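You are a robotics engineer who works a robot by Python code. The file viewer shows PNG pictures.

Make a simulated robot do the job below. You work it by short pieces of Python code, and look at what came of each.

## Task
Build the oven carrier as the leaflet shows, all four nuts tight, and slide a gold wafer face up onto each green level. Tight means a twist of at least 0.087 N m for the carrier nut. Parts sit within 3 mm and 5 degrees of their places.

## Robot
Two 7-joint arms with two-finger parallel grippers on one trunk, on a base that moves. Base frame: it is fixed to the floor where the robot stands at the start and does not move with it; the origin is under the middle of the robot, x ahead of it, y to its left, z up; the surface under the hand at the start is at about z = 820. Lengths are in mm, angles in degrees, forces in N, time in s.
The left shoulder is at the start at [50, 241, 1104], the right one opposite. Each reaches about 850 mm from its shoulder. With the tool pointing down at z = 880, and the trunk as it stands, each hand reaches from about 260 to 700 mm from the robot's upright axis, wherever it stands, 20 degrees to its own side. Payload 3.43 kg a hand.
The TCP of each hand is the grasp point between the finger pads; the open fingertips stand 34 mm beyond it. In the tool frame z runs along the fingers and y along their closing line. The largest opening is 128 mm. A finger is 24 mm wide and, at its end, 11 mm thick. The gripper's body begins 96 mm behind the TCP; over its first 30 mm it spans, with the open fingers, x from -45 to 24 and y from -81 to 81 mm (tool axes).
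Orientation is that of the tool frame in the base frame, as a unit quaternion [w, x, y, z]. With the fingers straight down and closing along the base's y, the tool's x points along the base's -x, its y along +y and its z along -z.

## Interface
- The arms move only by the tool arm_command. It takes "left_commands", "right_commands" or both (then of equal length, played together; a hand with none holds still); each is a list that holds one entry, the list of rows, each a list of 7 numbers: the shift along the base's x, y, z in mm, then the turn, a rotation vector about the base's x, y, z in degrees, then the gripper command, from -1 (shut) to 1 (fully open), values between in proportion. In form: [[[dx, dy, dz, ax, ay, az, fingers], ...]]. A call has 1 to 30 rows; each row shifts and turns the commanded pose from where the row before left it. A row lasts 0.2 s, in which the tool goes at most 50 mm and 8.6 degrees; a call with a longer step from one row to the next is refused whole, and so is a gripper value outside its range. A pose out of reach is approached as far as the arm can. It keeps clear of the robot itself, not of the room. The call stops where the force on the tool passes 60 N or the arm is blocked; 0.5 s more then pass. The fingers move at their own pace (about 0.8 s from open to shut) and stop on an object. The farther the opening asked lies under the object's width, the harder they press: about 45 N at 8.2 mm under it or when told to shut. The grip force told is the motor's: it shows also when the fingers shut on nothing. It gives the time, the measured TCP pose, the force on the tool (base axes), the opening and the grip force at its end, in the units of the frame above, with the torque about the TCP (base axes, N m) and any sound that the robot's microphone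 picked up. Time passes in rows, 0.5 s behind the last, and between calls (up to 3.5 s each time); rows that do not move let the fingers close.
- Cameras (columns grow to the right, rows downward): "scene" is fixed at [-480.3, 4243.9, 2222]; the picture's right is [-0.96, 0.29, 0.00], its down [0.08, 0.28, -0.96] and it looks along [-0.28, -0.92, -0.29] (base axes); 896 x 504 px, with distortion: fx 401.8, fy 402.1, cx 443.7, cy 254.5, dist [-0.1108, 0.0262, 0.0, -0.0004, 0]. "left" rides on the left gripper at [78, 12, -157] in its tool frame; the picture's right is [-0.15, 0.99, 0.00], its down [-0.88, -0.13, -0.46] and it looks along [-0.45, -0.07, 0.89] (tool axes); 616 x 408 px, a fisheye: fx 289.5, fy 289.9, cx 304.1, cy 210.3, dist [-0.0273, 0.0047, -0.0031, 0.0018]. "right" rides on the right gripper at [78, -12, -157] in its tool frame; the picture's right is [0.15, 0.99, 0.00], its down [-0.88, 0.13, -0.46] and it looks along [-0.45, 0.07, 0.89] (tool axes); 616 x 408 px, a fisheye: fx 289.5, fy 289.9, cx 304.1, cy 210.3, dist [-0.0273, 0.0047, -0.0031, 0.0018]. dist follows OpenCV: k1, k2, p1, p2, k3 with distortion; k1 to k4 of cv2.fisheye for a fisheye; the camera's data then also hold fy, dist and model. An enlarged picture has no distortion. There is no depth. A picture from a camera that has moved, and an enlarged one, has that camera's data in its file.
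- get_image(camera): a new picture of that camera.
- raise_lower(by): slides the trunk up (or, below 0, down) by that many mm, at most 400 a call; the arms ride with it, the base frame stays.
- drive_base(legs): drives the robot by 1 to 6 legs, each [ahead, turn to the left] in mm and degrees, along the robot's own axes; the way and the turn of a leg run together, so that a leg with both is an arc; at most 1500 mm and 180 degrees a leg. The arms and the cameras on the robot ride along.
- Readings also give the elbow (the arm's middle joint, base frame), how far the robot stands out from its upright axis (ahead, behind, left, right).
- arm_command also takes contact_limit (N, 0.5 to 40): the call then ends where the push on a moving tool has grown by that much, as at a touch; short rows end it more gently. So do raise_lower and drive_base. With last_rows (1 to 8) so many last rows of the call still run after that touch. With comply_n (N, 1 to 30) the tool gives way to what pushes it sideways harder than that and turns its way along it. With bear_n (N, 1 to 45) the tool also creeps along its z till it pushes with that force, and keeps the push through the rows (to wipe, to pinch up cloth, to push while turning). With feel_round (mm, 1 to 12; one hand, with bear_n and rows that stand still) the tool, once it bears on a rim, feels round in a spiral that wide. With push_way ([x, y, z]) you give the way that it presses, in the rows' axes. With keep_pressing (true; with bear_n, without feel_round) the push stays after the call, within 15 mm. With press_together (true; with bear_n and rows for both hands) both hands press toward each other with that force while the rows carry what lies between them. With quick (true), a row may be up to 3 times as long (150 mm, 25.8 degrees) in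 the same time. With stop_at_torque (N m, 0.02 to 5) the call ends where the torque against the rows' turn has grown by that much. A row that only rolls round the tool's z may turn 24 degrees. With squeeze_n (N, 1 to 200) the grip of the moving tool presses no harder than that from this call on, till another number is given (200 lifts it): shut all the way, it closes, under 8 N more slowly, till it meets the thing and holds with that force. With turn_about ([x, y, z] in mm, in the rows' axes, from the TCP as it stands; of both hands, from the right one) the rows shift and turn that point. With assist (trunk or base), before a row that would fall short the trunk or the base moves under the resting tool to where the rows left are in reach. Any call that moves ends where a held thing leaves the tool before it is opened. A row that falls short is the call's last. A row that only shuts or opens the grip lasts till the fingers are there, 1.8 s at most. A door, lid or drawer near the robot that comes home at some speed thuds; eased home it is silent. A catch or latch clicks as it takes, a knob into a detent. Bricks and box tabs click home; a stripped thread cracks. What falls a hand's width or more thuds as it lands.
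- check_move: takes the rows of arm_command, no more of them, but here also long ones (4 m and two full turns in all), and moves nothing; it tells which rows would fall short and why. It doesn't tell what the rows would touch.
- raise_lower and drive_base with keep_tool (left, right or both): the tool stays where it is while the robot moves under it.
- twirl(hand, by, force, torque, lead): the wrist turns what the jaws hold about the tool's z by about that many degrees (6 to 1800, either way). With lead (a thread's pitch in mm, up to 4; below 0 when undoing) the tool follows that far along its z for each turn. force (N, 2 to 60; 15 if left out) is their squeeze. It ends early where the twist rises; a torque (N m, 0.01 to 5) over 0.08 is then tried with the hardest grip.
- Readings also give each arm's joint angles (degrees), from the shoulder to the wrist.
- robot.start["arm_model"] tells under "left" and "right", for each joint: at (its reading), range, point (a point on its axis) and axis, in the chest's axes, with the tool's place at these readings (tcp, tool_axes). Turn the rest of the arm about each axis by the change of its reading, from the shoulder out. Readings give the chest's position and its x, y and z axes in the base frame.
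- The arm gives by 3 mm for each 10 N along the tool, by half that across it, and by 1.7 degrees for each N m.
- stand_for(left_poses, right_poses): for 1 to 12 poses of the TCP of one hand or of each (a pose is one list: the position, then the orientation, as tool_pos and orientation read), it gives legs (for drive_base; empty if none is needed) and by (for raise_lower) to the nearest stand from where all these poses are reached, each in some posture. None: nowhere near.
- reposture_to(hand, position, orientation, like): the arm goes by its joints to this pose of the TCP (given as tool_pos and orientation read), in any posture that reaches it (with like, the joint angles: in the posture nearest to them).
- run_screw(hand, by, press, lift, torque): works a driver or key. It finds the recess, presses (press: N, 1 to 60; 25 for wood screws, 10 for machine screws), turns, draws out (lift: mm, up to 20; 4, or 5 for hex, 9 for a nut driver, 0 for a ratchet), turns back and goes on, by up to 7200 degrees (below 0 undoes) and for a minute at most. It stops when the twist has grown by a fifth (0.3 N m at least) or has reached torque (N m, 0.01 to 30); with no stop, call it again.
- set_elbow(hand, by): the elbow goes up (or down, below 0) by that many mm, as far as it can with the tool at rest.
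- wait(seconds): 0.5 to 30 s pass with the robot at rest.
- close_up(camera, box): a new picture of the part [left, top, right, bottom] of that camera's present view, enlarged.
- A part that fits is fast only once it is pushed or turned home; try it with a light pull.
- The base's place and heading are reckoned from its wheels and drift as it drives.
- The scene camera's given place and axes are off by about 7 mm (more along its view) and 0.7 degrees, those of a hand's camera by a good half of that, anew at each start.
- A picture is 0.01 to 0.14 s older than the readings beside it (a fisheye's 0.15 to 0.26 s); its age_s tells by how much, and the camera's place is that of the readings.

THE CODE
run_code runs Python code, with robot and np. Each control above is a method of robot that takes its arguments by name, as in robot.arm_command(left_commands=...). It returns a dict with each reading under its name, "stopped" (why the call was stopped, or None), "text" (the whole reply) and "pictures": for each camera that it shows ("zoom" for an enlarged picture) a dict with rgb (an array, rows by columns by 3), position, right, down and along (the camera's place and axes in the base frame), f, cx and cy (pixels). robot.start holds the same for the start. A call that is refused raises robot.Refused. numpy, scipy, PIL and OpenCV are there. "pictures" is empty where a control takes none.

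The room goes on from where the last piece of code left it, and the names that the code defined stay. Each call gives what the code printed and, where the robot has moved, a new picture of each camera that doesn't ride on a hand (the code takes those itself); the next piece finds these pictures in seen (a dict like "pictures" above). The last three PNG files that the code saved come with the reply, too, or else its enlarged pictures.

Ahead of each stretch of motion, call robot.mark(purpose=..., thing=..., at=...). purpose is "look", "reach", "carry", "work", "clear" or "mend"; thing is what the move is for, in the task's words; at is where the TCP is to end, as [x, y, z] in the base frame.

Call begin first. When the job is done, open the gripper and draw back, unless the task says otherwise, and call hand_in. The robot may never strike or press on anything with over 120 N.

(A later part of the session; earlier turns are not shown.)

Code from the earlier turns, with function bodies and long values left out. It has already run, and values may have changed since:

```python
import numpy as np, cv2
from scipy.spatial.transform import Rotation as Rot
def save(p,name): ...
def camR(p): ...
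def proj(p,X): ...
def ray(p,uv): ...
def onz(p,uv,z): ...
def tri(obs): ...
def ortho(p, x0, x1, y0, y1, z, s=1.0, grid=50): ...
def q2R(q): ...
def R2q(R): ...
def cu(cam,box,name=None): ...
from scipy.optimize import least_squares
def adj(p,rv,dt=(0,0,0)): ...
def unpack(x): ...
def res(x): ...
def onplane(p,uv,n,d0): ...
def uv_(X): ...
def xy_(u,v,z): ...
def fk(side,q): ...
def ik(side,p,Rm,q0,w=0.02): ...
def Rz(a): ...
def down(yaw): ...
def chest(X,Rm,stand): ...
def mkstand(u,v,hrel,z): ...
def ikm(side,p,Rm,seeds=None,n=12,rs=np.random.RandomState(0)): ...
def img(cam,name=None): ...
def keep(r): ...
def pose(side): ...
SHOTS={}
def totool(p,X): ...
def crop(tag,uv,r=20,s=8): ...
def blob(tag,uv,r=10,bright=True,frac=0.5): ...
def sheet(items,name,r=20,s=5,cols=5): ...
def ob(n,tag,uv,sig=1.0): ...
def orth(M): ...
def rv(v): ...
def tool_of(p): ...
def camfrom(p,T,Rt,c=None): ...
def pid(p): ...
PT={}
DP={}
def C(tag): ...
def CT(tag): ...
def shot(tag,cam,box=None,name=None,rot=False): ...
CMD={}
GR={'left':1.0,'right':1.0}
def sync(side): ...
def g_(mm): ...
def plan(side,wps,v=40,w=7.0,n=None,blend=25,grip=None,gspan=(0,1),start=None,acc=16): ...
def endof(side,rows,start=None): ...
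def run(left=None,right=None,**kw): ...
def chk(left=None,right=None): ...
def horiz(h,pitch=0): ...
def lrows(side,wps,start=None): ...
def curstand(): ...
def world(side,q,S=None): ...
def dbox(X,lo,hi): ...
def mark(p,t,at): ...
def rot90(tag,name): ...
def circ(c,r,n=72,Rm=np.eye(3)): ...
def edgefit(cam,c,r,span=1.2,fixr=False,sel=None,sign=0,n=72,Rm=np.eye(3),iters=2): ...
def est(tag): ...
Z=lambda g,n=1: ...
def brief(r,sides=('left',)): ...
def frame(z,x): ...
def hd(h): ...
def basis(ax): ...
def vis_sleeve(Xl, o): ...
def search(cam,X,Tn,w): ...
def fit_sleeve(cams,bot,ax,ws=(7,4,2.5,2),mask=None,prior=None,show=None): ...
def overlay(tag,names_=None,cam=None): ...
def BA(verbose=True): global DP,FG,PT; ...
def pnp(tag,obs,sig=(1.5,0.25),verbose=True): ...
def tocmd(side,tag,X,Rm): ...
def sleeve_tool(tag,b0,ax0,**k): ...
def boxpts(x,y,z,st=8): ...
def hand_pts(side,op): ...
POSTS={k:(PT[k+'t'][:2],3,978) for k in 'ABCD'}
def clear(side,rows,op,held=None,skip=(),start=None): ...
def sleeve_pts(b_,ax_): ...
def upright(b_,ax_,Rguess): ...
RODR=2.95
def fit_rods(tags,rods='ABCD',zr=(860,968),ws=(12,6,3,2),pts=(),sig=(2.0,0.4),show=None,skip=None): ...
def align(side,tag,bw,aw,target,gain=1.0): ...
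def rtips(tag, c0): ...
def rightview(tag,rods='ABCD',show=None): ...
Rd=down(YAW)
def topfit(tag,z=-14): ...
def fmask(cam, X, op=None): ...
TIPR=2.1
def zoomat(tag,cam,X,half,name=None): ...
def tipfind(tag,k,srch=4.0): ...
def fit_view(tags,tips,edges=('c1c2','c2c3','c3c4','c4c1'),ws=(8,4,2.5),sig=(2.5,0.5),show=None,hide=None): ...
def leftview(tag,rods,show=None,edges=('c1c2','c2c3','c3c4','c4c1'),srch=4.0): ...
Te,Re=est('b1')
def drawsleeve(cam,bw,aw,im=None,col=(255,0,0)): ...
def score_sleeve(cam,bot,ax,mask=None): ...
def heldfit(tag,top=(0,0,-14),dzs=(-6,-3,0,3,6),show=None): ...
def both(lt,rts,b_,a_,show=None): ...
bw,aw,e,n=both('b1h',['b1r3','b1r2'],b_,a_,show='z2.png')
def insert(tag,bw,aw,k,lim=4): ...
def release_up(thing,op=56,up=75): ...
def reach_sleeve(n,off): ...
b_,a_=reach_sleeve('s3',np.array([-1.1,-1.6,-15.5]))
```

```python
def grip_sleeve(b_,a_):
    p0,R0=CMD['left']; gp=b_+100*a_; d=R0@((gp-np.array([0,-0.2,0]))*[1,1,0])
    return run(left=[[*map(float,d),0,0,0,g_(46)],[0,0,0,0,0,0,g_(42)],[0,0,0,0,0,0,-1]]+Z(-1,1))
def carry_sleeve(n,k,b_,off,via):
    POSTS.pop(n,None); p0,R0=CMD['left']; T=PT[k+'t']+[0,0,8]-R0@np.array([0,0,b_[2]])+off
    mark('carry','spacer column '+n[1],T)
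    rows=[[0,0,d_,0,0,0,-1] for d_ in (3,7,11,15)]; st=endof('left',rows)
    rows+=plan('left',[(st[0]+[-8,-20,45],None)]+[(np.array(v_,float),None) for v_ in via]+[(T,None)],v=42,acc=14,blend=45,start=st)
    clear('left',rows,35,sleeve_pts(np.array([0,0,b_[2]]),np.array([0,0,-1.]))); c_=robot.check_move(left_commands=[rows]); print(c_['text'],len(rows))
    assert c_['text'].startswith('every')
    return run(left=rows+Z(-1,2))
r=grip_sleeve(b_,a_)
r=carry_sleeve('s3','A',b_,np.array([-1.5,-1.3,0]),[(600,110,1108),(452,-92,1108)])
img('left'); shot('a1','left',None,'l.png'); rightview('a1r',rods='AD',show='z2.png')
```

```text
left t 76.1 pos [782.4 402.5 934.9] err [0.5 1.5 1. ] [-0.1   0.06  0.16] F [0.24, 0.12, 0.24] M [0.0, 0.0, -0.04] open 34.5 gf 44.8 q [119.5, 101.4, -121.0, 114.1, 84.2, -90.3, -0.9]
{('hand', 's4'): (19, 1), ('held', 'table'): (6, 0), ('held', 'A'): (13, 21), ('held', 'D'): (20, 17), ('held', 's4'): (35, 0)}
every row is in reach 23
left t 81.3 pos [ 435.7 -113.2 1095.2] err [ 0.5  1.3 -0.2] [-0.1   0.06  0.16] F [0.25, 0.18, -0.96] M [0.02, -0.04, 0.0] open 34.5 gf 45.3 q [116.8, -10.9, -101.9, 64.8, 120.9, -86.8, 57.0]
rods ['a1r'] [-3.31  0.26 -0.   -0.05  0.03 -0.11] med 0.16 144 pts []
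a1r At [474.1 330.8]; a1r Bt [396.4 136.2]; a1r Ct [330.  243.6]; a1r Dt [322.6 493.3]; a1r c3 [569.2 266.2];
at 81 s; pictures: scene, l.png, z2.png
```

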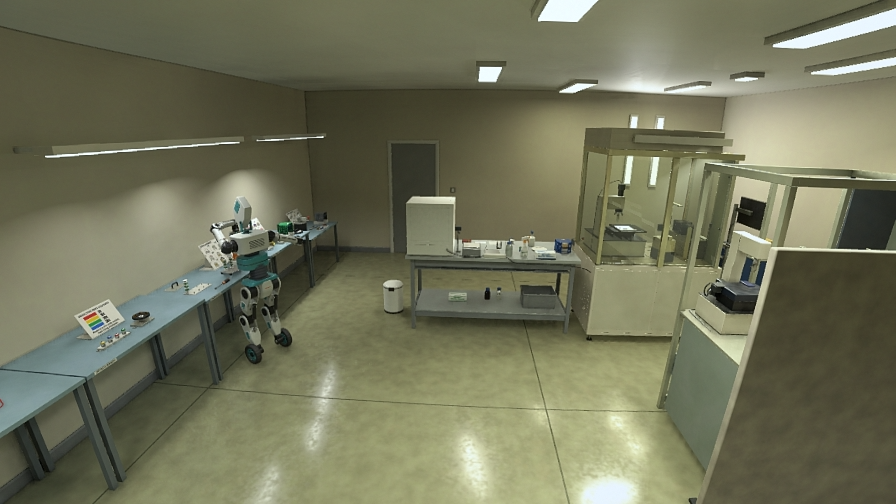

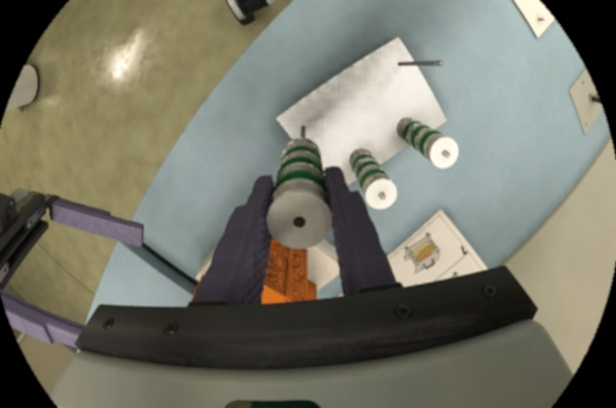

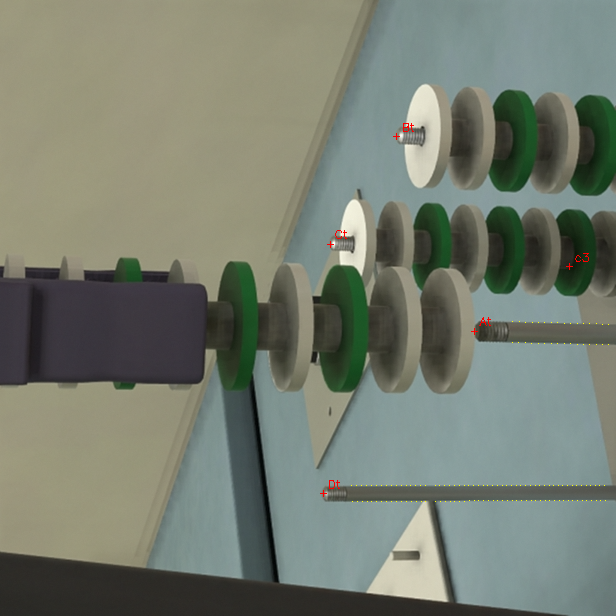

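```python
def rightview(tag,rods='ABCD',show=None,zr=(860,968)):
    if tag not in SHOTS: shot(tag,'right',[255,175,375,295])
    p=SHOTS[tag]; Tr,Rr=est('b1r')
    # rest pose as the reading of this shot, so that the prior sits on it
    for t_,q in SHOTS.items():
        if q['cam']=='right' and pid(q)==pid(p): pass
    T,Rt=tool_of(p); d0=np.r_[Tr-T,np.degrees(Rot.from_matrix(Rr@Rt.T).as_rotvec())]
    cam=lambda d:camfrom(p,T+d[:3],rv(d[3:])@Rt); d=d0.copy()
    for w in (4,2.5):
        c=cam(d); D=[]
        for k in rods:
            z0,z1=zr[k] if isinstance(zr,dict) else zr
            zz=np.arange(z0,z1,2.0); ax_=np.c_[np.tile(PT[k+'t'][:2],(len(zz),1)),zz]; v=ax_-c['position']; s_=np.c_[-v[:,1],v[:,0],0*zz]; s_/=np.linalg.norm(s_,axis=1)[:,None]
            X=np.vstack([ax_+RODR*s_,ax_-RODR*s_]); q,nn,ok,gm=search(c,X,np.tile([0,0,1.],(len(X),1)),w); n_=len(zz); bo=ok[:n_]&ok[n_:]; ok=np.r_[bo,bo]; D.append((X[ok],q[ok],nn[ok]))
        s=least_squares(lambda x:np.concatenate([((proj(cam(x),X)-q)*nn).sum(1)/2 for X,q,nn in D if len(X)]+[(x-d0)[:3]/0.25,(x-d0)[3:]/0.04]),d,loss='cauchy'); d=s.x
    DP[pid(p)]=d; print('right shift',(d-d0).round(2),len(s.fun))
    if show: save(overlay(tag,[k+'t' for k in 'ABCD']),show)
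def tipfind(tag,k,srch=4.0):
    c=C(tag); X=PT[k+'t']; s=12; R_=int((srch+5)*s)
    g=(np.arange(-R_,R_+1))/s; XX,YY=np.meshgrid(g,g,indexing='ij'); uv=proj(c,X+np.stack([XX,YY,0*XX],-1)).astype(np.float32)
    im=cv2.remap(c['rgb'].astype(np.float32),uv[...,0],uv[...,1],cv2.INTER_LINEAR,borderMode=cv2.BORDER_REPLICATE); im=cv2.GaussianBlur(im,(0,0),1.5)
    gx=np.stack([np.gradient(im[...,i],axis=0) for i in range(3)],-1).mean(2); gy=np.stack([np.gradient(im[...,i],axis=1) for i in range(3)],-1).mean(2)
    acc=np.zeros(XX.shape)
    for t_ in np.linspace(0,2*np.pi,48,endpoint=False):
        e=np.abs(gx*np.cos(t_)+gy*np.sin(t_)); e=np.minimum(e,1.2); acc+=np.roll(e,(-int(round(TIPR*s*np.cos(t_))),-int(round(TIPR*s*np.sin(t_)))),(0,1))
    m2=cv2.blur(im.mean(2)**2,(29,29))-cv2.blur(im.mean(2),(29,29))**2
    acc=acc/48-0.03*np.sqrt(np.maximum(m2,0)); acc[np.hypot(XX,YY)>srch]=-1e9
    i,j=np.unravel_index(acc.argmax(),acc.shape); c0=X+[g[i],g[j],0]
    c1,r1,e,n=edgefit(c,c0,TIPR,0.35,fixr=True,iters=1)
    return proj(c,c1),acc.max()*20,e
def leftview(tag,rods,show=None,edges=('c1c2','c2c3','c3c4','c4c1'),srch=4.0,sheetname=None):
    if tag not in SHOTS: shot(tag,'left')
    tips=[]
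    for k in rods:
        u=proj(C(tag),PT[k+'t'])
        if not(3<u[0]<612 and 3<u[1]<400): continue
        zoomat(tag+':'+k,'left',PT[k+'t'],45); uv,sc,e=tipfind(tag+':'+k,k,srch); print(k,uv.round(1),round(float(sc),1),round(e,2),end='; ')
        if sc>8: tips.append((tag+':'+k,k+'t',uv))
    zoomat(tag+':w','left',(PT['c1']+PT['c3'])/2,100)
    fit_view([tag+':w'],tips,edges=edges,show=show)
    if sheetname and tips: sheet([(t_,uv) for t_,n,uv in tips],sheetname,r=30,s=3,cols=len(tips))
    return tips
rightview('a1r',rods='AD',show='z3.png')
tips=leftview('a1','BCD',sheetname='z1.png')
shot('a1h','left',[235,130,375,270]); b_,a_=heldfit('a1h',(0,0,-15)); Te,Re=est('a1'); print('left only',Te+Re@b_-PT['At'],Re@a_)
shot('a1r2','right',[255,185,365,295])
bw,aw,e,n=both('a1h',['a1r','a1r2'],b_,a_,show='z2.png'); print('both',bw-PT['At'],aw,e,n)
```

```text
right shift [-0.01  0.   -0.   -0.   -0.    0.  ] 144
a1r At [478. 331.]; a1r Bt [399.4 135.2]; a1r Ct [332.4 242.9]; a1r Dt [325.2 493.4]; 
B [289.2 321.4] 23.5 0.07; C [265.1 341.7] 23.7 0.08; D [246.8 373.7] 23.5 0.08; view a1:w [-0.24  0.29 -1.46  0.11 -0.13 -0.16] edge med px 0.18 145 tips [ 0.1 -0.1 -0.3 -0.1  0.1  0.1]
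top [ -0.03  -0.23 -14.2 ] bottom [  0.04  -0.08 109.8 ] axis [-0.001 -0.001 -1.   ] 0.22 436 5303
left only [-0.662 -0.122  6.547] [-0.003 -0.001  1.   ]
both [-0.218 -0.131  8.223] [-0.008  0.004  1.   ] 0.3213616243402646 1246
at 81 s; pictures: z3.png, z1.png, z2.png
```

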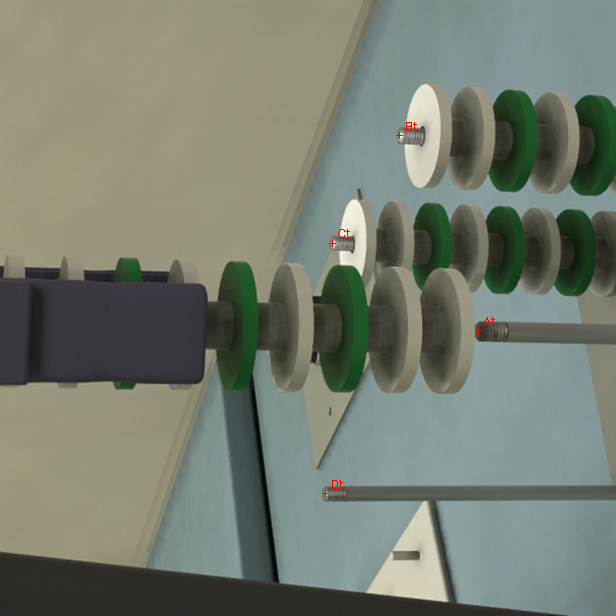

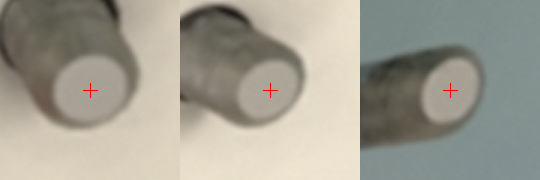

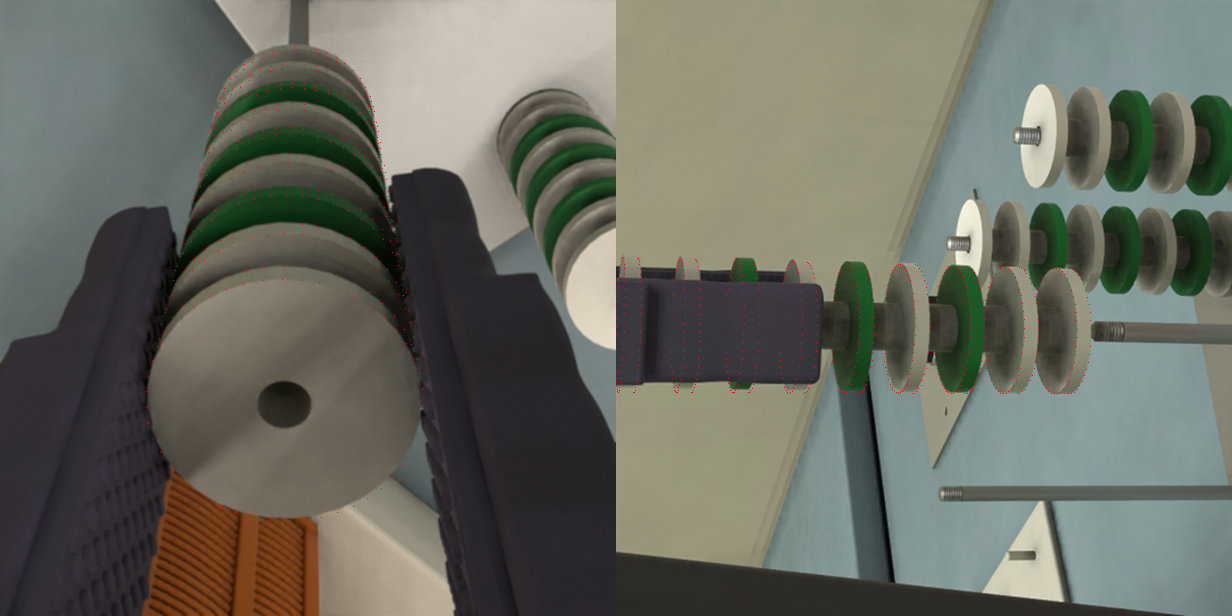

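```python
def merge(lt,b_,a_,bw,aw):
    Te,Re=est(lt); bl,al=Te+Re@b_,Re@a_; b2=0.5*(bl+bw); b2[2]=bw[2]; a2=0.7*al+0.3*aw; return b2,a2/np.linalg.norm(a2)
r=insert('a1h',*merge('a1',b_,a_,bw,aw),'A')
shot('a2r','right',[315,175,420,280],'z2.png')
```

```text
{('hand', 'A'): (13, 8), ('hand', 'B'): (42, 12)}
left t 87.9 pos [ 437.4 -113.3  954.5] err [1.3 1.1 0.1] [-0.    0.25  0.16] F [0.02, -0.11, 1.08] M [-0.01, -0.05, 0.0] open 34.5 gf 45.0 q [105.2, -11.9, -112.4, 70.2, 114.1, -72.0, 60.2]
at 88 s; pictures: scene, z2.png
```

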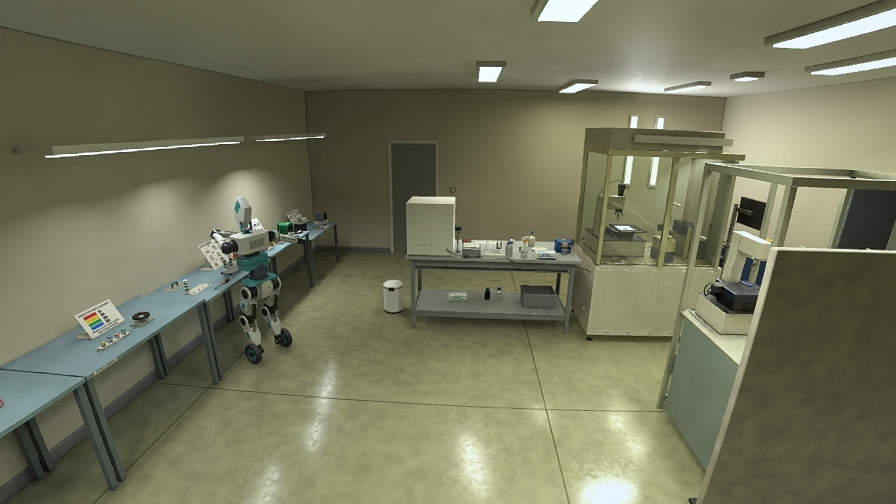

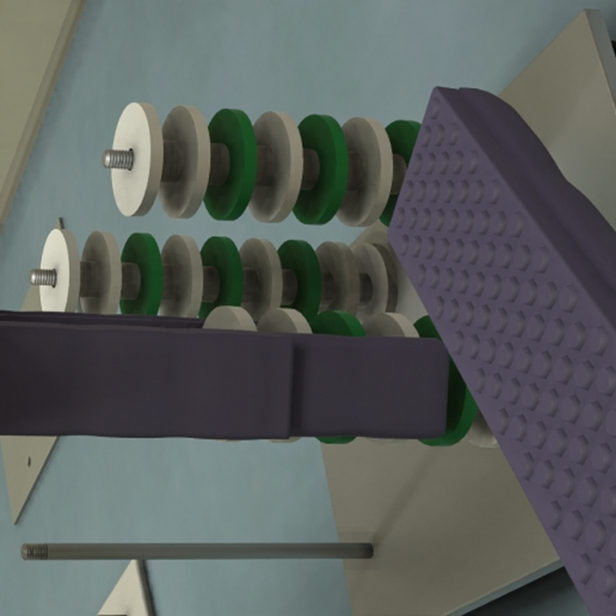

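```python
POSTS['A']=(PT['At'][:2],17.5,978)
r=release_up('spacer column 3')
print(robot.check_move(left_commands=[lrows('left',[(np.r_[PT['s4'][:2],1030],Rd),(PT['s4']+[0,0,-15],Rd),(PT['s4']+[0,0,20],Rd),(np.array([640,200,1108.]),Rd),(PT['Dt']+[0,0,125],Rd),(PT['Dt']+[0,0,-22],Rd)])])['text'])
b_,a_=reach_sleeve('s4',np.array([-0.6,-0.1,-15.5]))
```

```text
left t 90.3 pos [ 436.8 -113.7 1030. ] err [0.7 0.7 0.6] [-0.06  0.15  0.16] F [0.4, 0.4, 0.1] M [-0.01, 0.01, 0.02] open 56.4 gf 0.2 q [112.1, -10.7, -107.0, 69.0, 118.6, -79.3, 58.6]
every row is in reach
{('hand', 'A'): (18, 2), ('hand', 'B'): (43, 0), ('hand', 'C'): (42, 3), ('hand', 'D'): (18, 5), ('hand', 's4'): (10, 20)}
left t 95.0 pos [806.5 468.  933.4] err [ 0.4  1.5 -0.5] [0.   0.   0.16] F [-0.2, 0.03, -0.13] M [0.01, 0.01, 0.03] open 56.4 gf 0.0 q [118.1, 108.4, -117.9, 107.0, 81.6, -91.5, -14.6]
top [  0.16   0.   -15.55] bottom [ -0.05   0.29 108.45] axis [ 0.002 -0.002 -1.   ] 0.22 463 5984
at 95 s; pictures: scene, z1.png
```

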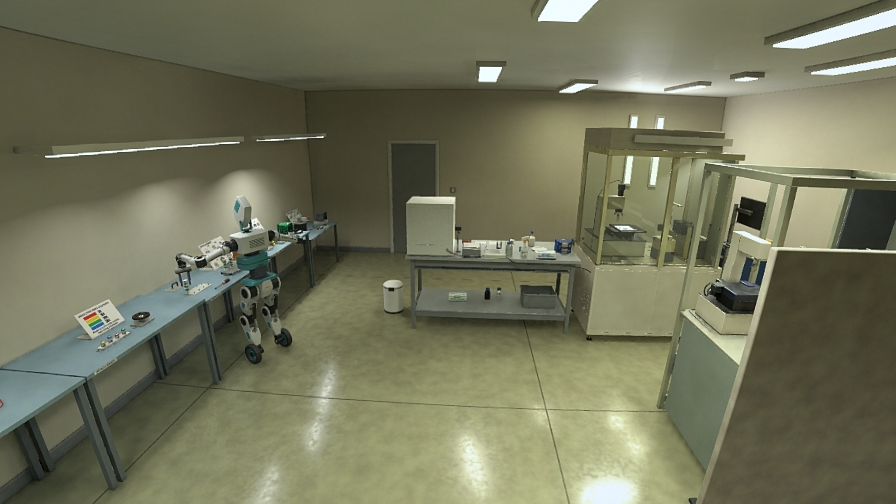

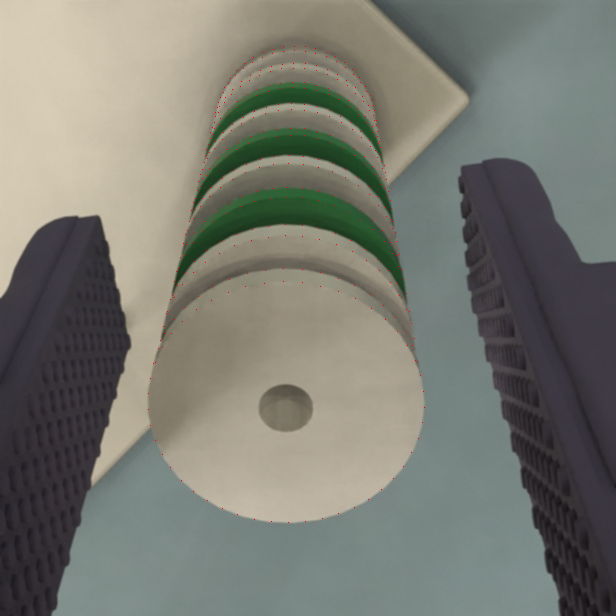

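```python
shot('n0','left',None)
for n in ('n2','n3','n4'):
    u=proj(C('n0'),PT[n]); print(n,u)
    if 0<u[0]<616 and 0<u[1]<408: zoomat('n0:'+n,'left',PT[n],45)
save(np.hstack([SHOTS[k]['rgb'] for k in SHOTS if k.startswith('n0:')]),'z3.png')
r=grip_sleeve(b_,a_)
r=carry_sleeve('s4','D',b_,np.array([-0.8,-1.3,0]),[(600,140,1104)])
img('left'); shot('d1','left',None); rightview('d1r',rods='D')
tips=leftview('d1','ABC',sheetname='z1.png')
shot('d1h','left',[235,130,375,270]); b_,a_=heldfit('d1h',(0,0,-15)); Te,Re=est('d1'); print('left only',Te+Re@b_-PT['Dt'],Re@a_)
shot('d1r2','right',[250,215,340,305])
bw,aw,e,n=both('d1h',['d1r','d1r2'],b_,a_,show='z2.png'); print('both',bw-PT['Dt'],aw,e,n)
```

```text
n2 [163.553 217.518]
n3 [195.755 169.448]
n4 [240.115 110.892]
left t 96.6 pos [806.4 468.  933.3] err [ 0.1  1.3 -0.6] [0.   0.   0.16] F [0.34, -0.36, -0.05] M [0.01, 0.0, -0.02] open 34.7 gf 44.3 q [118.1, 108.4, -117.9, 106.9, 81.7, -91.5, -14.6]
{('held', 'table'): (7, 0), ('held', 'D'): (9, 19)}
every row is in reach 21
left t 101.3 pos [ 522.1   26.6 1094.5] err [-0.5  1.2  0.5] [0.   0.   0.16] F [-0.09, -0.17, -1.07] M [-0.01, 0.02, 0.01] open 34.7 gf 45.4 q [118.3, 20.9, -100.5, 102.8, 115.8, -84.6, 63.0]
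right shift [-0. -0.  0. -0. -0. -0.] 114
A [334.2 301. ] 23.4 0.11; B [341.4 288.1] 14.3 0.12; C [326.  313.7] 4.8 0.14; view d1:w [ 3.03 -4.96 -2.38  0.32 -0.31 -2.11] edge med px 0.52 67 tips [ 8.4  0.  -0.   0. ]
top [ -0.03  -0.27 -15.75] bottom [ -0.09  -0.02 108.25] axis [ 0.    -0.002 -1.   ] 0.21 431 5377
left only [ 2.797 -5.324  6.299] [-0.008 -0.004  1.   ]
both [ 2.816 -5.433  5.684] [-0.007 -0.005  1.   ] 0.2467856454973021 729
at 101 s; pictures: scene, z3.png, z1.png, z2.png
```

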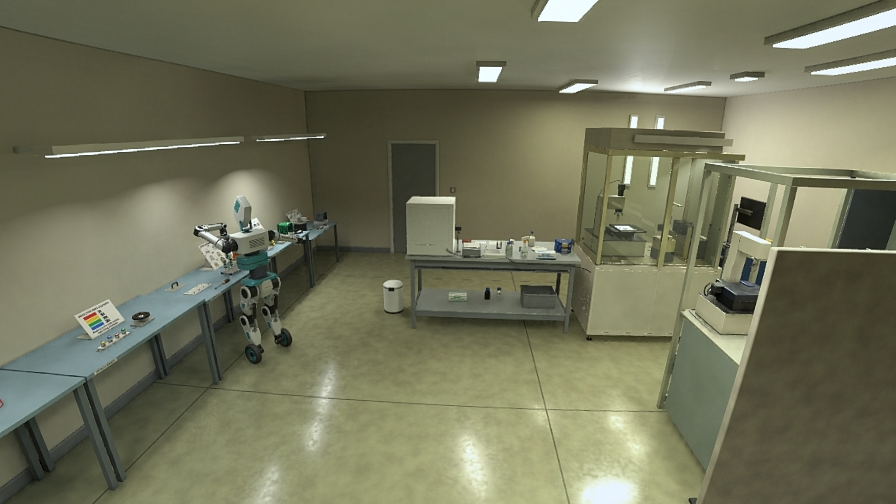

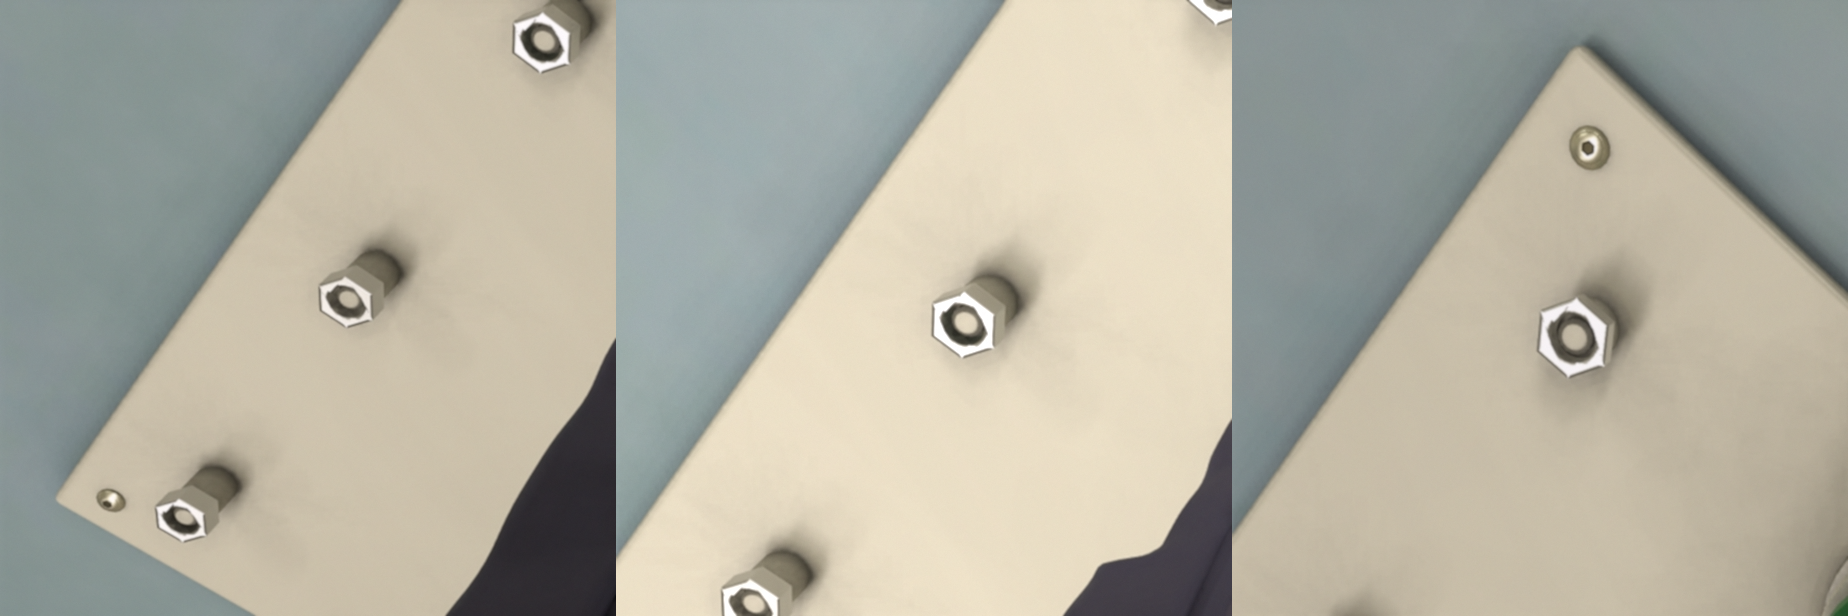

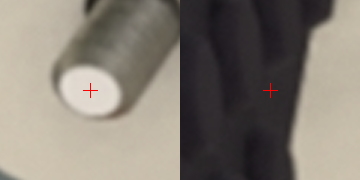

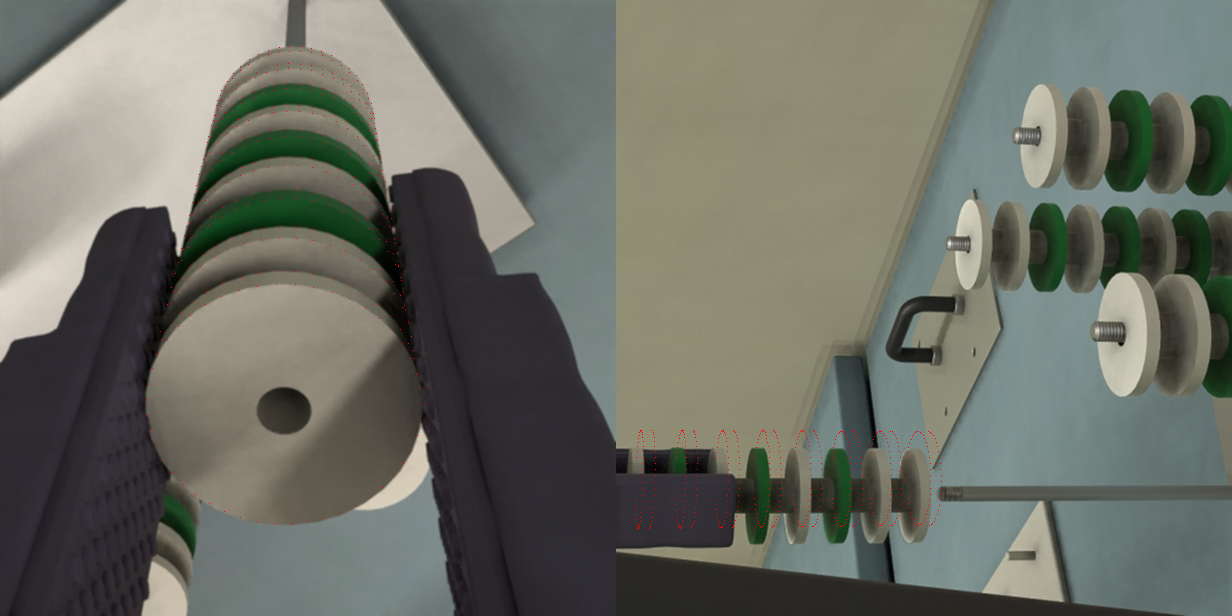

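```python
DP.pop(pid(SHOTS['d1']))
Te,Re=est('d1')
def hide(c,X):
    c2=dict(c); c2['position']=Re.T@(c['position']-Te); Y=(X-Te)@Re; ok=fmask(c2,Y)
    for s_ in np.linspace(0,1,80):
        Q=Y+(c2['position']-Y)*s_; ok&=~((np.hypot(Q[:,0],Q[:,1])<19)&(Q[:,2]>-17)&(Q[:,2]<110))
    return ok
fit_view(['d1:w'],[('d1:A','At',(334.2,301.0))],hide=hide,show='z1.png')
Te,Re=est('d1'); print('left only',Te+Re@b_-PT['Dt'],Re@a_)
bw,aw,e,n=both('d1h',['d1r','d1r2'],b_,a_,show='z2.png'); print('both',bw-PT['Dt'],aw,e,n)
print(proj(C('d1h'),np.array([[*PT['Dt'][:2],z] for z in (850,880,900)])))
```

```text
view d1:w [ 1.07  1.25 -0.55  0.19  0.1  -0.03] edge med px 0.21 95 tips [0. 0.]
left only [0.07  0.657 8.126] [-0.001 -0.002  1.   ]
both [0.029 0.784 8.98 ] [-0.001 -0.     1.   ] 0.10241630827068227 1357
[[296.64    5.823]
 [295.939  26.001]
 [295.411  41.213]]
at 101 s; pictures: z1.png, z2.png
```

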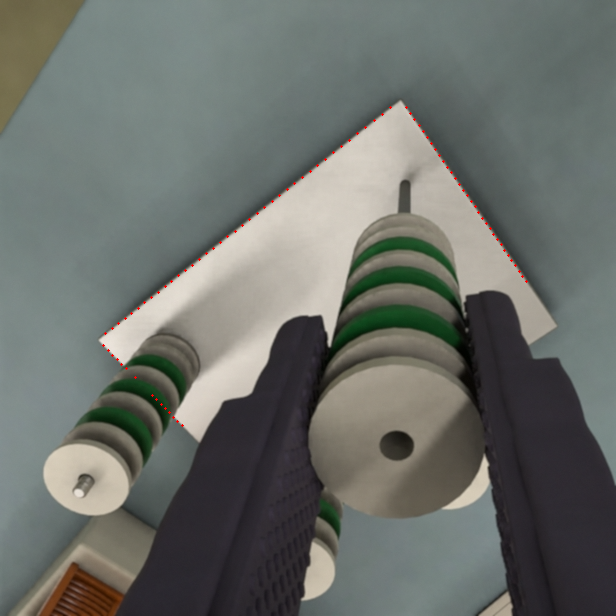

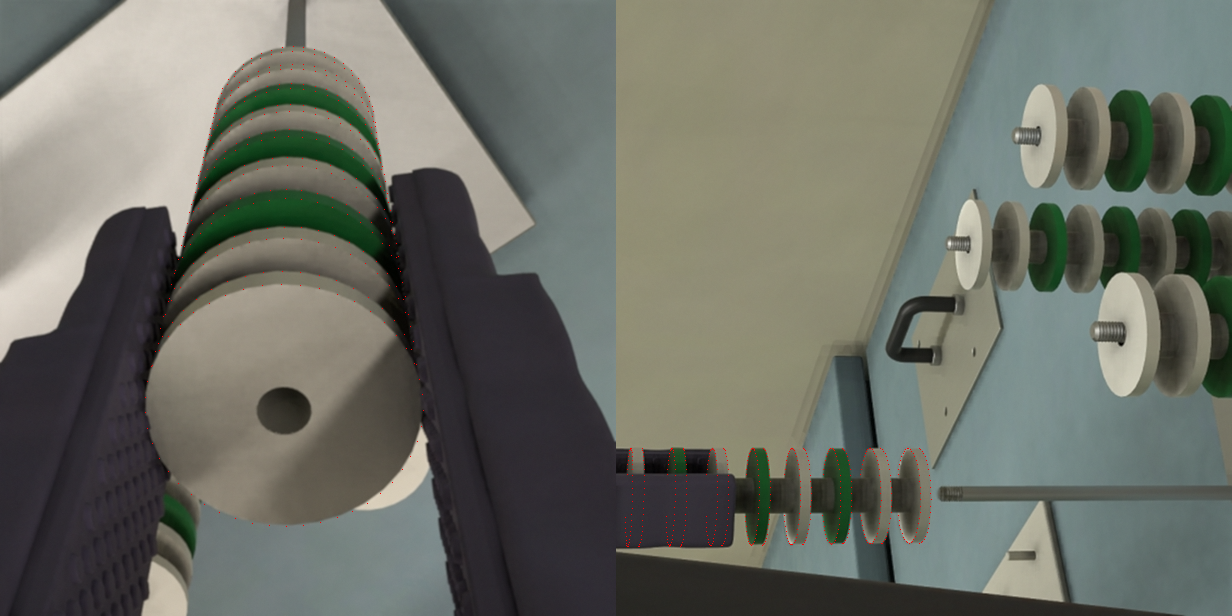

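```python
r=insert('d1h',*merge('d1',b_,a_,bw,aw),'D')
shot('d2r','right',[315,185,420,290],'z2.png')
# handle: centre line model drawn over the earlier views
hm=(PT['hA']+PT['hD'])/2; eh=(PT['hA']-PT['hD'])/np.linalg.norm(PT['hA']-PT['hD']); fh=(PT['hB']+PT['hC'])/2-hm; fh-=eh*(fh@eh); print(np.linalg.norm(fh)); fh/=np.linalg.norm(fh)
for n,obs in dict(footA=[('plate_r1',(322,318)),('plate_l2',(319,304)),('car_r2',(75,342))],footD=[('plate_r1',(188,347)),('car_r2',(100,286.5))]).items():
    X,e=tri([(C(t_),uv) for t_,uv in obs]); print(n,X,e,(X-hm)@eh,(X-hm)@fh)
ims=[]
for t_ in ('plate_r1','plate_l2','car_r2'):
    c=C(t_); im=c['rgb'].copy()
    for h_,col in ((35,(255,0,0)),(40,(255,255,0)),(45,(0,255,255))):
        for u in proj(c,np.array([hm+fh*39+eh*s_+[0,0,h_] for s_ in np.linspace(-35,35,15)])): cv2.circle(im,(int(round(u[0])),int(round(u[1]))),1,col,-1)
    u=proj(c,hm+fh*39+[0,0,20]).astype(int); ims.append(cv2.resize(np.pad(im,((150,150),(150,150),(0,0)))[u[1]+20:u[1]+280,u[0]+20:u[0]+280],None,fx=2,fy=2,interpolation=cv2.INTER_CUBIC))
save(np.hstack(ims),'z1.png')
```

```text
{('hand', 'D'): (13, 18)}
left t 107.9 pos [523.4  26.4 953.9] err [0.8 1.5 1.6] [ 0.09 -0.05  0.16] F [0.2, 0.17, 2.34] M [0.05, -0.04, 0.02] open 34.7 gf 44.9 q [106.3, 18.9, -111.7, 106.9, 100.8, -70.3, 68.0]
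86.57712980056678
footA [986.672 308.292 824.943] [0.31 0.67 0.6 ] 33.94962327187651 41.06531506601874
footD [960.676 242.044 825.475] [0.22 0.22] -37.204583642549736 42.37413237947203
at 108 s; pictures: scene, z2.png, z1.png
```

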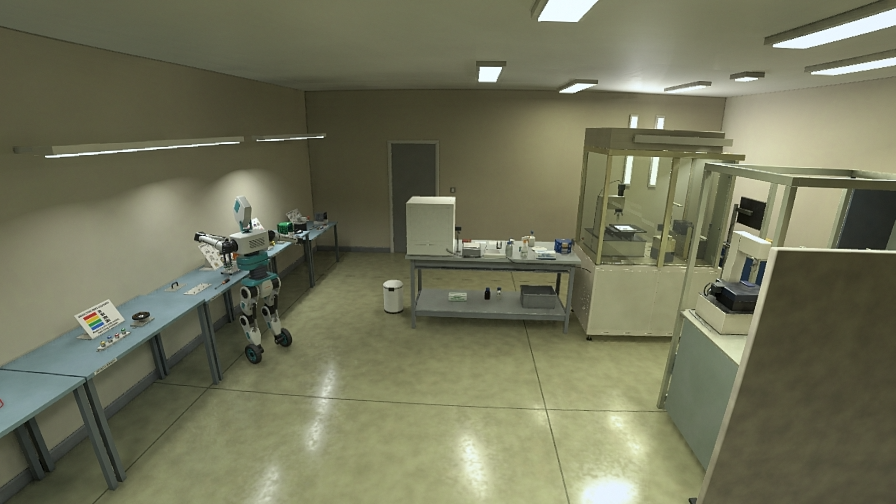

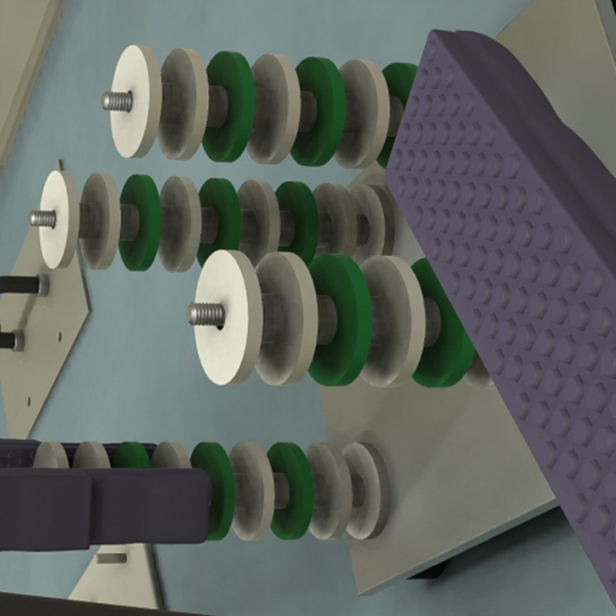

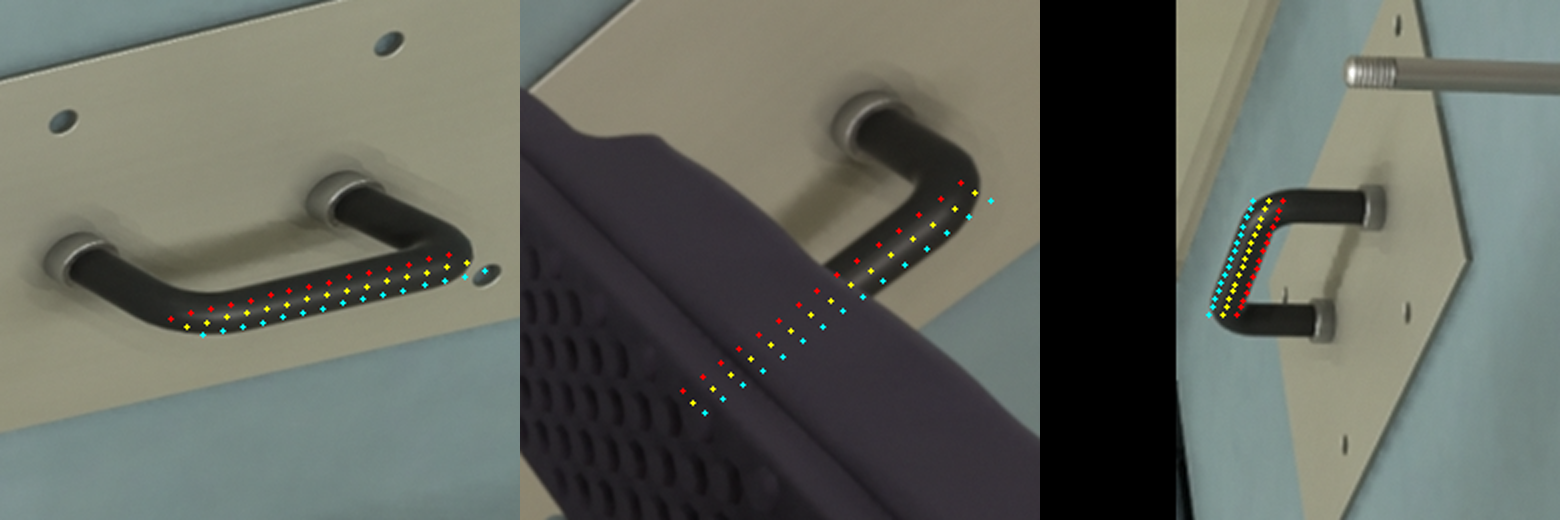

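```python
POSTS['D']=(PT['Dt'][:2],17.5,978)
HB=hm+fh*40+[0,0,40]; yawP=np.degrees(np.arctan2(eh[1],eh[0])); print(HB,yawP)
GP=HB+[0,0,8]+[-0.6,-1.0,0]
r=release_up('spacer column 4',up=72)
p0,R0=CMD['left']
rowsP=plan('left',[(np.array([640,100,1030.]),down(-30)),(np.array([900,240,985.]),down(52)),(GP+[-6,-2,65],down(yawP)),(GP,down(yawP))],v=42,w=8,acc=13,blend=35,grip=g_(40),gspan=(0.2,0.5)); print(len(rowsP)); clear('left',rowsP,56)
cen=(PT['At']+PT['Dt'])/2; eC=(PT['At']-PT['Dt'])/np.linalg.norm(PT['At']-PT['Dt']); fC=(PT['Bt']+PT['Ct'])/2-cen; fC-=eC*(fC@eC); fC/=np.linalg.norm(fC)
yawC=np.degrees(np.arctan2(eC[1],eC[0])); TC=cen+fC*40+[0,0,48+2+8]; print(yawC,TC)
print(robot.check_move(left_commands=[lrows('left',[(np.array([640,100,1030.]),down(-30)),(np.array([900,240,985.]),down(52)),(GP+[-6,-2,65],down(yawP)),(GP,down(yawP)),(GP+[-5,0,50],down(yawP)),(np.array([800,180,1020.]),down(-10)),(np.array([620,30,1060.]),down(-95)),(TC,down(yawC)),(TC-[0,0,16],down(yawC))])])['text'])
```

```text
[975.852 276.096 862.131] 69.62835735699778
left t 110.2 pos [ 522.3   26.5 1025.2] err [-0.3  1.6  0.9] [ 0.09 -0.05  0.16] F [-1.2, 0.4, 0.2] M [-0.01, -0.02, 0.01] open 56.3 gf 0.0 q [113.0, 20.4, -106.0, 106.2, 109.0, -77.2, 65.5]
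21
{('hand', 'table'): (16, 20), ('hand', 'D'): (13, 1)}
-121.78495709864194 [ 514.02   -64.318 1035.491]
every row is in reach
at 110 s; pictures: scene
```

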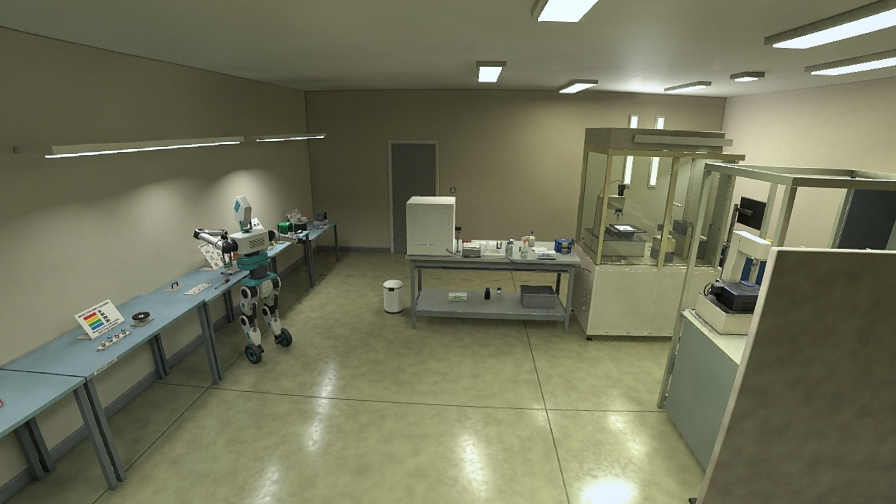

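```python
mark('reach','top plate handle',GP)
r=run(left=rowsP+Z(g_(40),2)); img('left')
shot('t1','left',None,'l.png')
c=C('t1')
for k in 'ABCD': print(k,proj(c,PT['h'+k]))
```

```text
left t 114.9 pos [975.1 276.6 870.4] err [-0.2  1.5  0.3] [ 0.   -0.    0.17] F [0.04, -0.06, 0.3] M [0.02, 0.03, -0.04] open 39.7 gf 0.0 q [89.3, 50.4, -118.3, 43.2, 111.6, -70.3, 103.7]
A [269.067 271.973]
B [366.201 220.675]
C [358.921 114.463]
D [224.79   76.772]
at 115 s; pictures: scene, l.png
```

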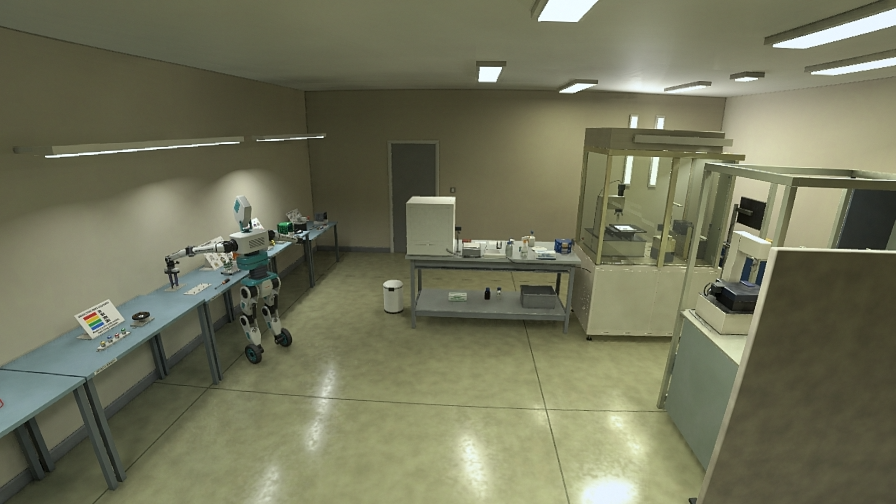

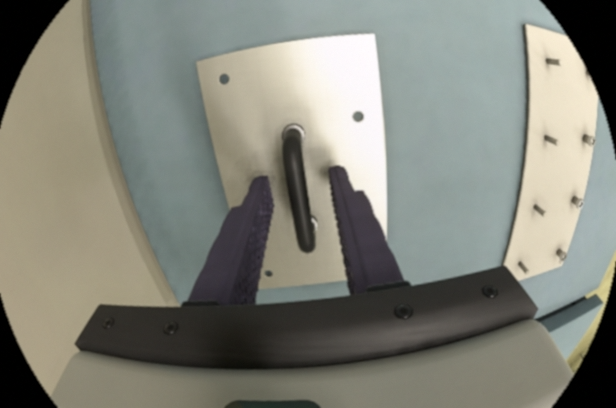

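```python
LOC={k:np.array([(PT[k+'t']-cen)@eC,(PT[k+'t']-cen)@fC,0]) for k in 'ABCD'}; print(LOC)
print({k:np.array([(PT[k]-hm)@eh,(PT[k]-hm)@fh]).round(1) for k in ('hA','hB','hC','hD','pA','pB','pC','pD')}, np.cross(eh,fh), np.cross(eC,fC))
PL={'A':(82.3,0,0),'B':(42.0,86.55,0),'C':(-42.0,86.55,0),'D':(-82.3,0,0)}; PL={k:np.array(v,float) for k,v in PL.items()}
PC=np.array([[99.8,-17.6,0],[99.8,104.3,0],[-99.8,104.3,0],[-99.8,-17.6,0]])
def fit_plate(tag,o,M,holes='ABCD',show=None,tool=True,cams=None):
    """o: origin, M: columns e,f,up; in the tool frame"""
    base=SHOTS[tag]; tags=[tag+':P']; shot(tag+':P','left',[170,10,450,290])
    for k in holes:
        u=proj(CT(tag),o+M@PL[k]); x0=int(np.clip(u[0]-45,0,526)); y0=int(np.clip(u[1]-45,0,318)); shot(tag+':h'+k,'left',[x0,y0,x0+90,y0+90])
    obs=[]
    for k in holes:
        c=CT(tag+':h'+k); X=o+M@PL[k]
        if not fmask(c,circ(X,5,8)).all(): print(k,'hidden'); continue
        c1,r1,e,n=edgefit(c,X,3.65,3.0,fixr=True,Rm=M,iters=3); c1,r1,e,n=edgefit(c,c1,3.65,0.5,Rm=M,iters=1); obs.append((tag+':h'+k,k,proj(c,c1))); print(k,round(r1,2),round(e,3),n,end='; ')
    for w in (0,6,3):
        D=[]; c=CT(tag+':P')
        if w:
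            for i in range(4):
                A_,B_=PC[i],PC[(i+1)%4]; Xl=A_+(B_-A_)*np.linspace(.03,.97,40)[:,None]; X=o+Xl@M.T; q,nn,ok,gm=search(c,X,np.tile(M@(B_-A_)/np.linalg.norm(B_-A_),(40,1)),w); ok&=fmask(c,X)&(gm>5); D.append((Xl[ok],q[ok],nn[ok]))
        def f(x):
            Mx=rv(x[3:])@M; ox=o+x[:3]
            return np.concatenate([(proj(CT(t_),ox+Mx@PL[k])-uv)/0.7 for t_,k,uv in obs]+[((proj(c,ox+Xl@Mx.T)-q)*nn).sum(1)/4 for Xl,q,nn in D]+[x[:3]/5,x[3:]/(0.3 if w==0 else 2)])
        s=least_squares(f,np.zeros(6),loss='cauchy'); o=o+s.x[:3]; M=rv(s.x[3:])@M
    print('\nholes res',(s.fun[:2*len(obs)]*0.7).round(1),'edge',np.median(np.abs(s.fun[2*len(obs):-6]*4)).round(2))
    if show:
        im=c['rgb'].copy()
        for Xl,q,nn in D:
            for u in proj(c,o+Xl@M.T): cv2.circle(im,(int(round(u[0])),int(round(u[1]))),1,(255,0,0),-1)
        cr=[cv2.resize(crop(t_,uv,50,2),(154,154)) for t_,k,uv in obs]; cr+=[np.zeros((154,154,3),np.uint8)]*(4-len(cr))
        save(np.hstack([im,np.vstack(cr)]),show)
    return o,M
Te,Re=est('t1'); up=np.cross(eh,fh); M0=Re.T@np.stack([eh,fh,up],1); print(up)
o,M=fit_plate('t1',Re.T@(hm-Te),M0,show='z1.png'); print(o,M.round(4),'bar',o+M@np.array([0,40,40*np.sign(up[2])]))
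```

```text
{'A': array([82.297, -0.   ,  0.   ]), 'B': array([41.994, 86.727,  0.   ]), 'C': array([-42.035,  86.783,   0.   ]), 'D': array([-82.297,  -0.   ,   0.   ])}
{'hA': array([82.1,  0. ]), 'hB': array([41.9, 86.6]), 'hC': array([-41.9,  86.6]), 'hD': array([-82.1,  -0. ]), 'pA': array([ 99.5, -17.7]), 'pB': array([ 99.4, 104.4]), 'pC': array([-99.7, 104.8]), 'pD': array([-99.7, -17.8])} [ 0. -0.  1.] [ 0.001 -0.001  1.   ]
[ 0. -0.  1.]
A hidden
B hidden
C 3.91 0.028 72; D 3.75 0.048 72; 
holes res [-0.1  0.1  0.1  0.1] edge 0.27
[ -0.739 -40.813  47.174] [[-1.    -0.001 -0.006]
 [-0.002  1.     0.012]
 [ 0.006  0.012 -1.   ]] bar [-1.053 -0.327  7.667]
at 115 s; pictures: z1.png
```

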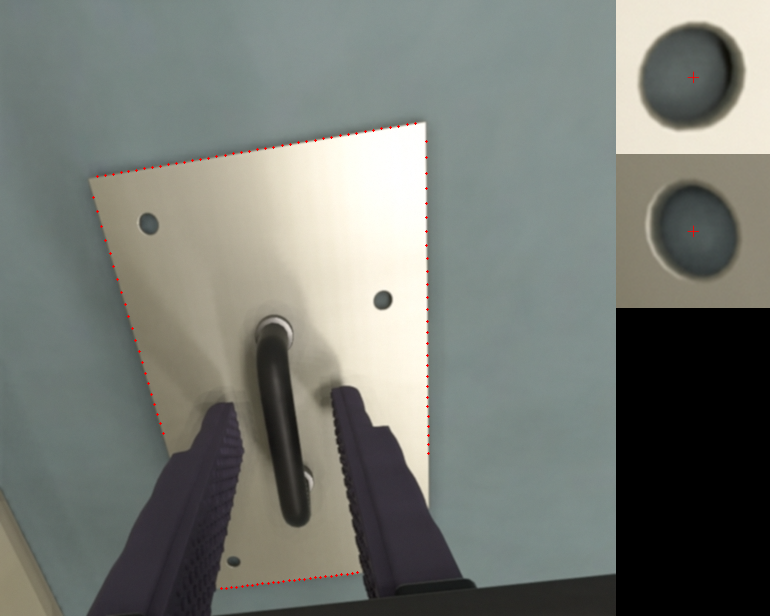

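```python
r=run(left=[[0,0,0,0,0,0,g_(20)],[0,0,0,0,0,0,g_(16)],[0,0,0,0,0,0,-1]]+Z(-1,2))
shot('t2','left'); o,M=fit_plate('t2',o,M,show='z1.png'); print(o,M.round(4))
platepts=np.array([o+M@np.array([x,y,-2]) for x in np.linspace(-100,100,21) for y in np.linspace(-18,105,13)])
TC=cen+[0,0,2+9]-down(yawC)@o+[-0.8,-1.3,0]; p0,R0=CMD['left']
rows=plan('left',[(p0+[-3,0,45],None),(np.array([860,215,985.]),down(15)),(np.array([700,100,1050.]),down(-65)),(TC+[20,15,16],down(yawC+6)),(TC,down(yawC))],v=36,w=8.3,acc=11,blend=30); print(len(rows),np.abs(np.array(rows)).max(0))
clear('left',rows,10,platepts); chk(left=rows[:30])
```

```text
left t 116.7 pos [976.3 276.8 870.9] err [1.  1.7 0.8] [ 0.   -0.    0.17] F [0.1, -0.13, 0.06] M [0.11, -0.11, 0.03] open 11.0 gf 44.8 q [89.1, 50.1, -118.2, 42.7, 111.7, -70.4, 103.4]
A hidden
B 3.91 0.039 72; C 3.92 0.036 72; D 3.71 0.046 72; 
holes res [0. 0. 0. 0. 0. 0.] edge 0.25
[ -0.571 -40.915  47.236] [[-1.    -0.001 -0.002]
 [-0.001  1.     0.006]
 [ 0.002  0.006 -1.   ]]
28 [26.195 23.81  21.406  0.     0.     8.162  1.   ]
{('hand', 'table'): (19, 0), ('hand', 'B'): (33, 27), ('hand', 'C'): (34, 27), ('held', 'table'): (3, 0), ('held', 'A'): (8, 27), ('held', 'B'): (8, 27), ('held', 'C'): (8, 27), ('held', 'D'): (9, 27)}
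every row is in reach
at 117 s; pictures: scene, z1.png
```

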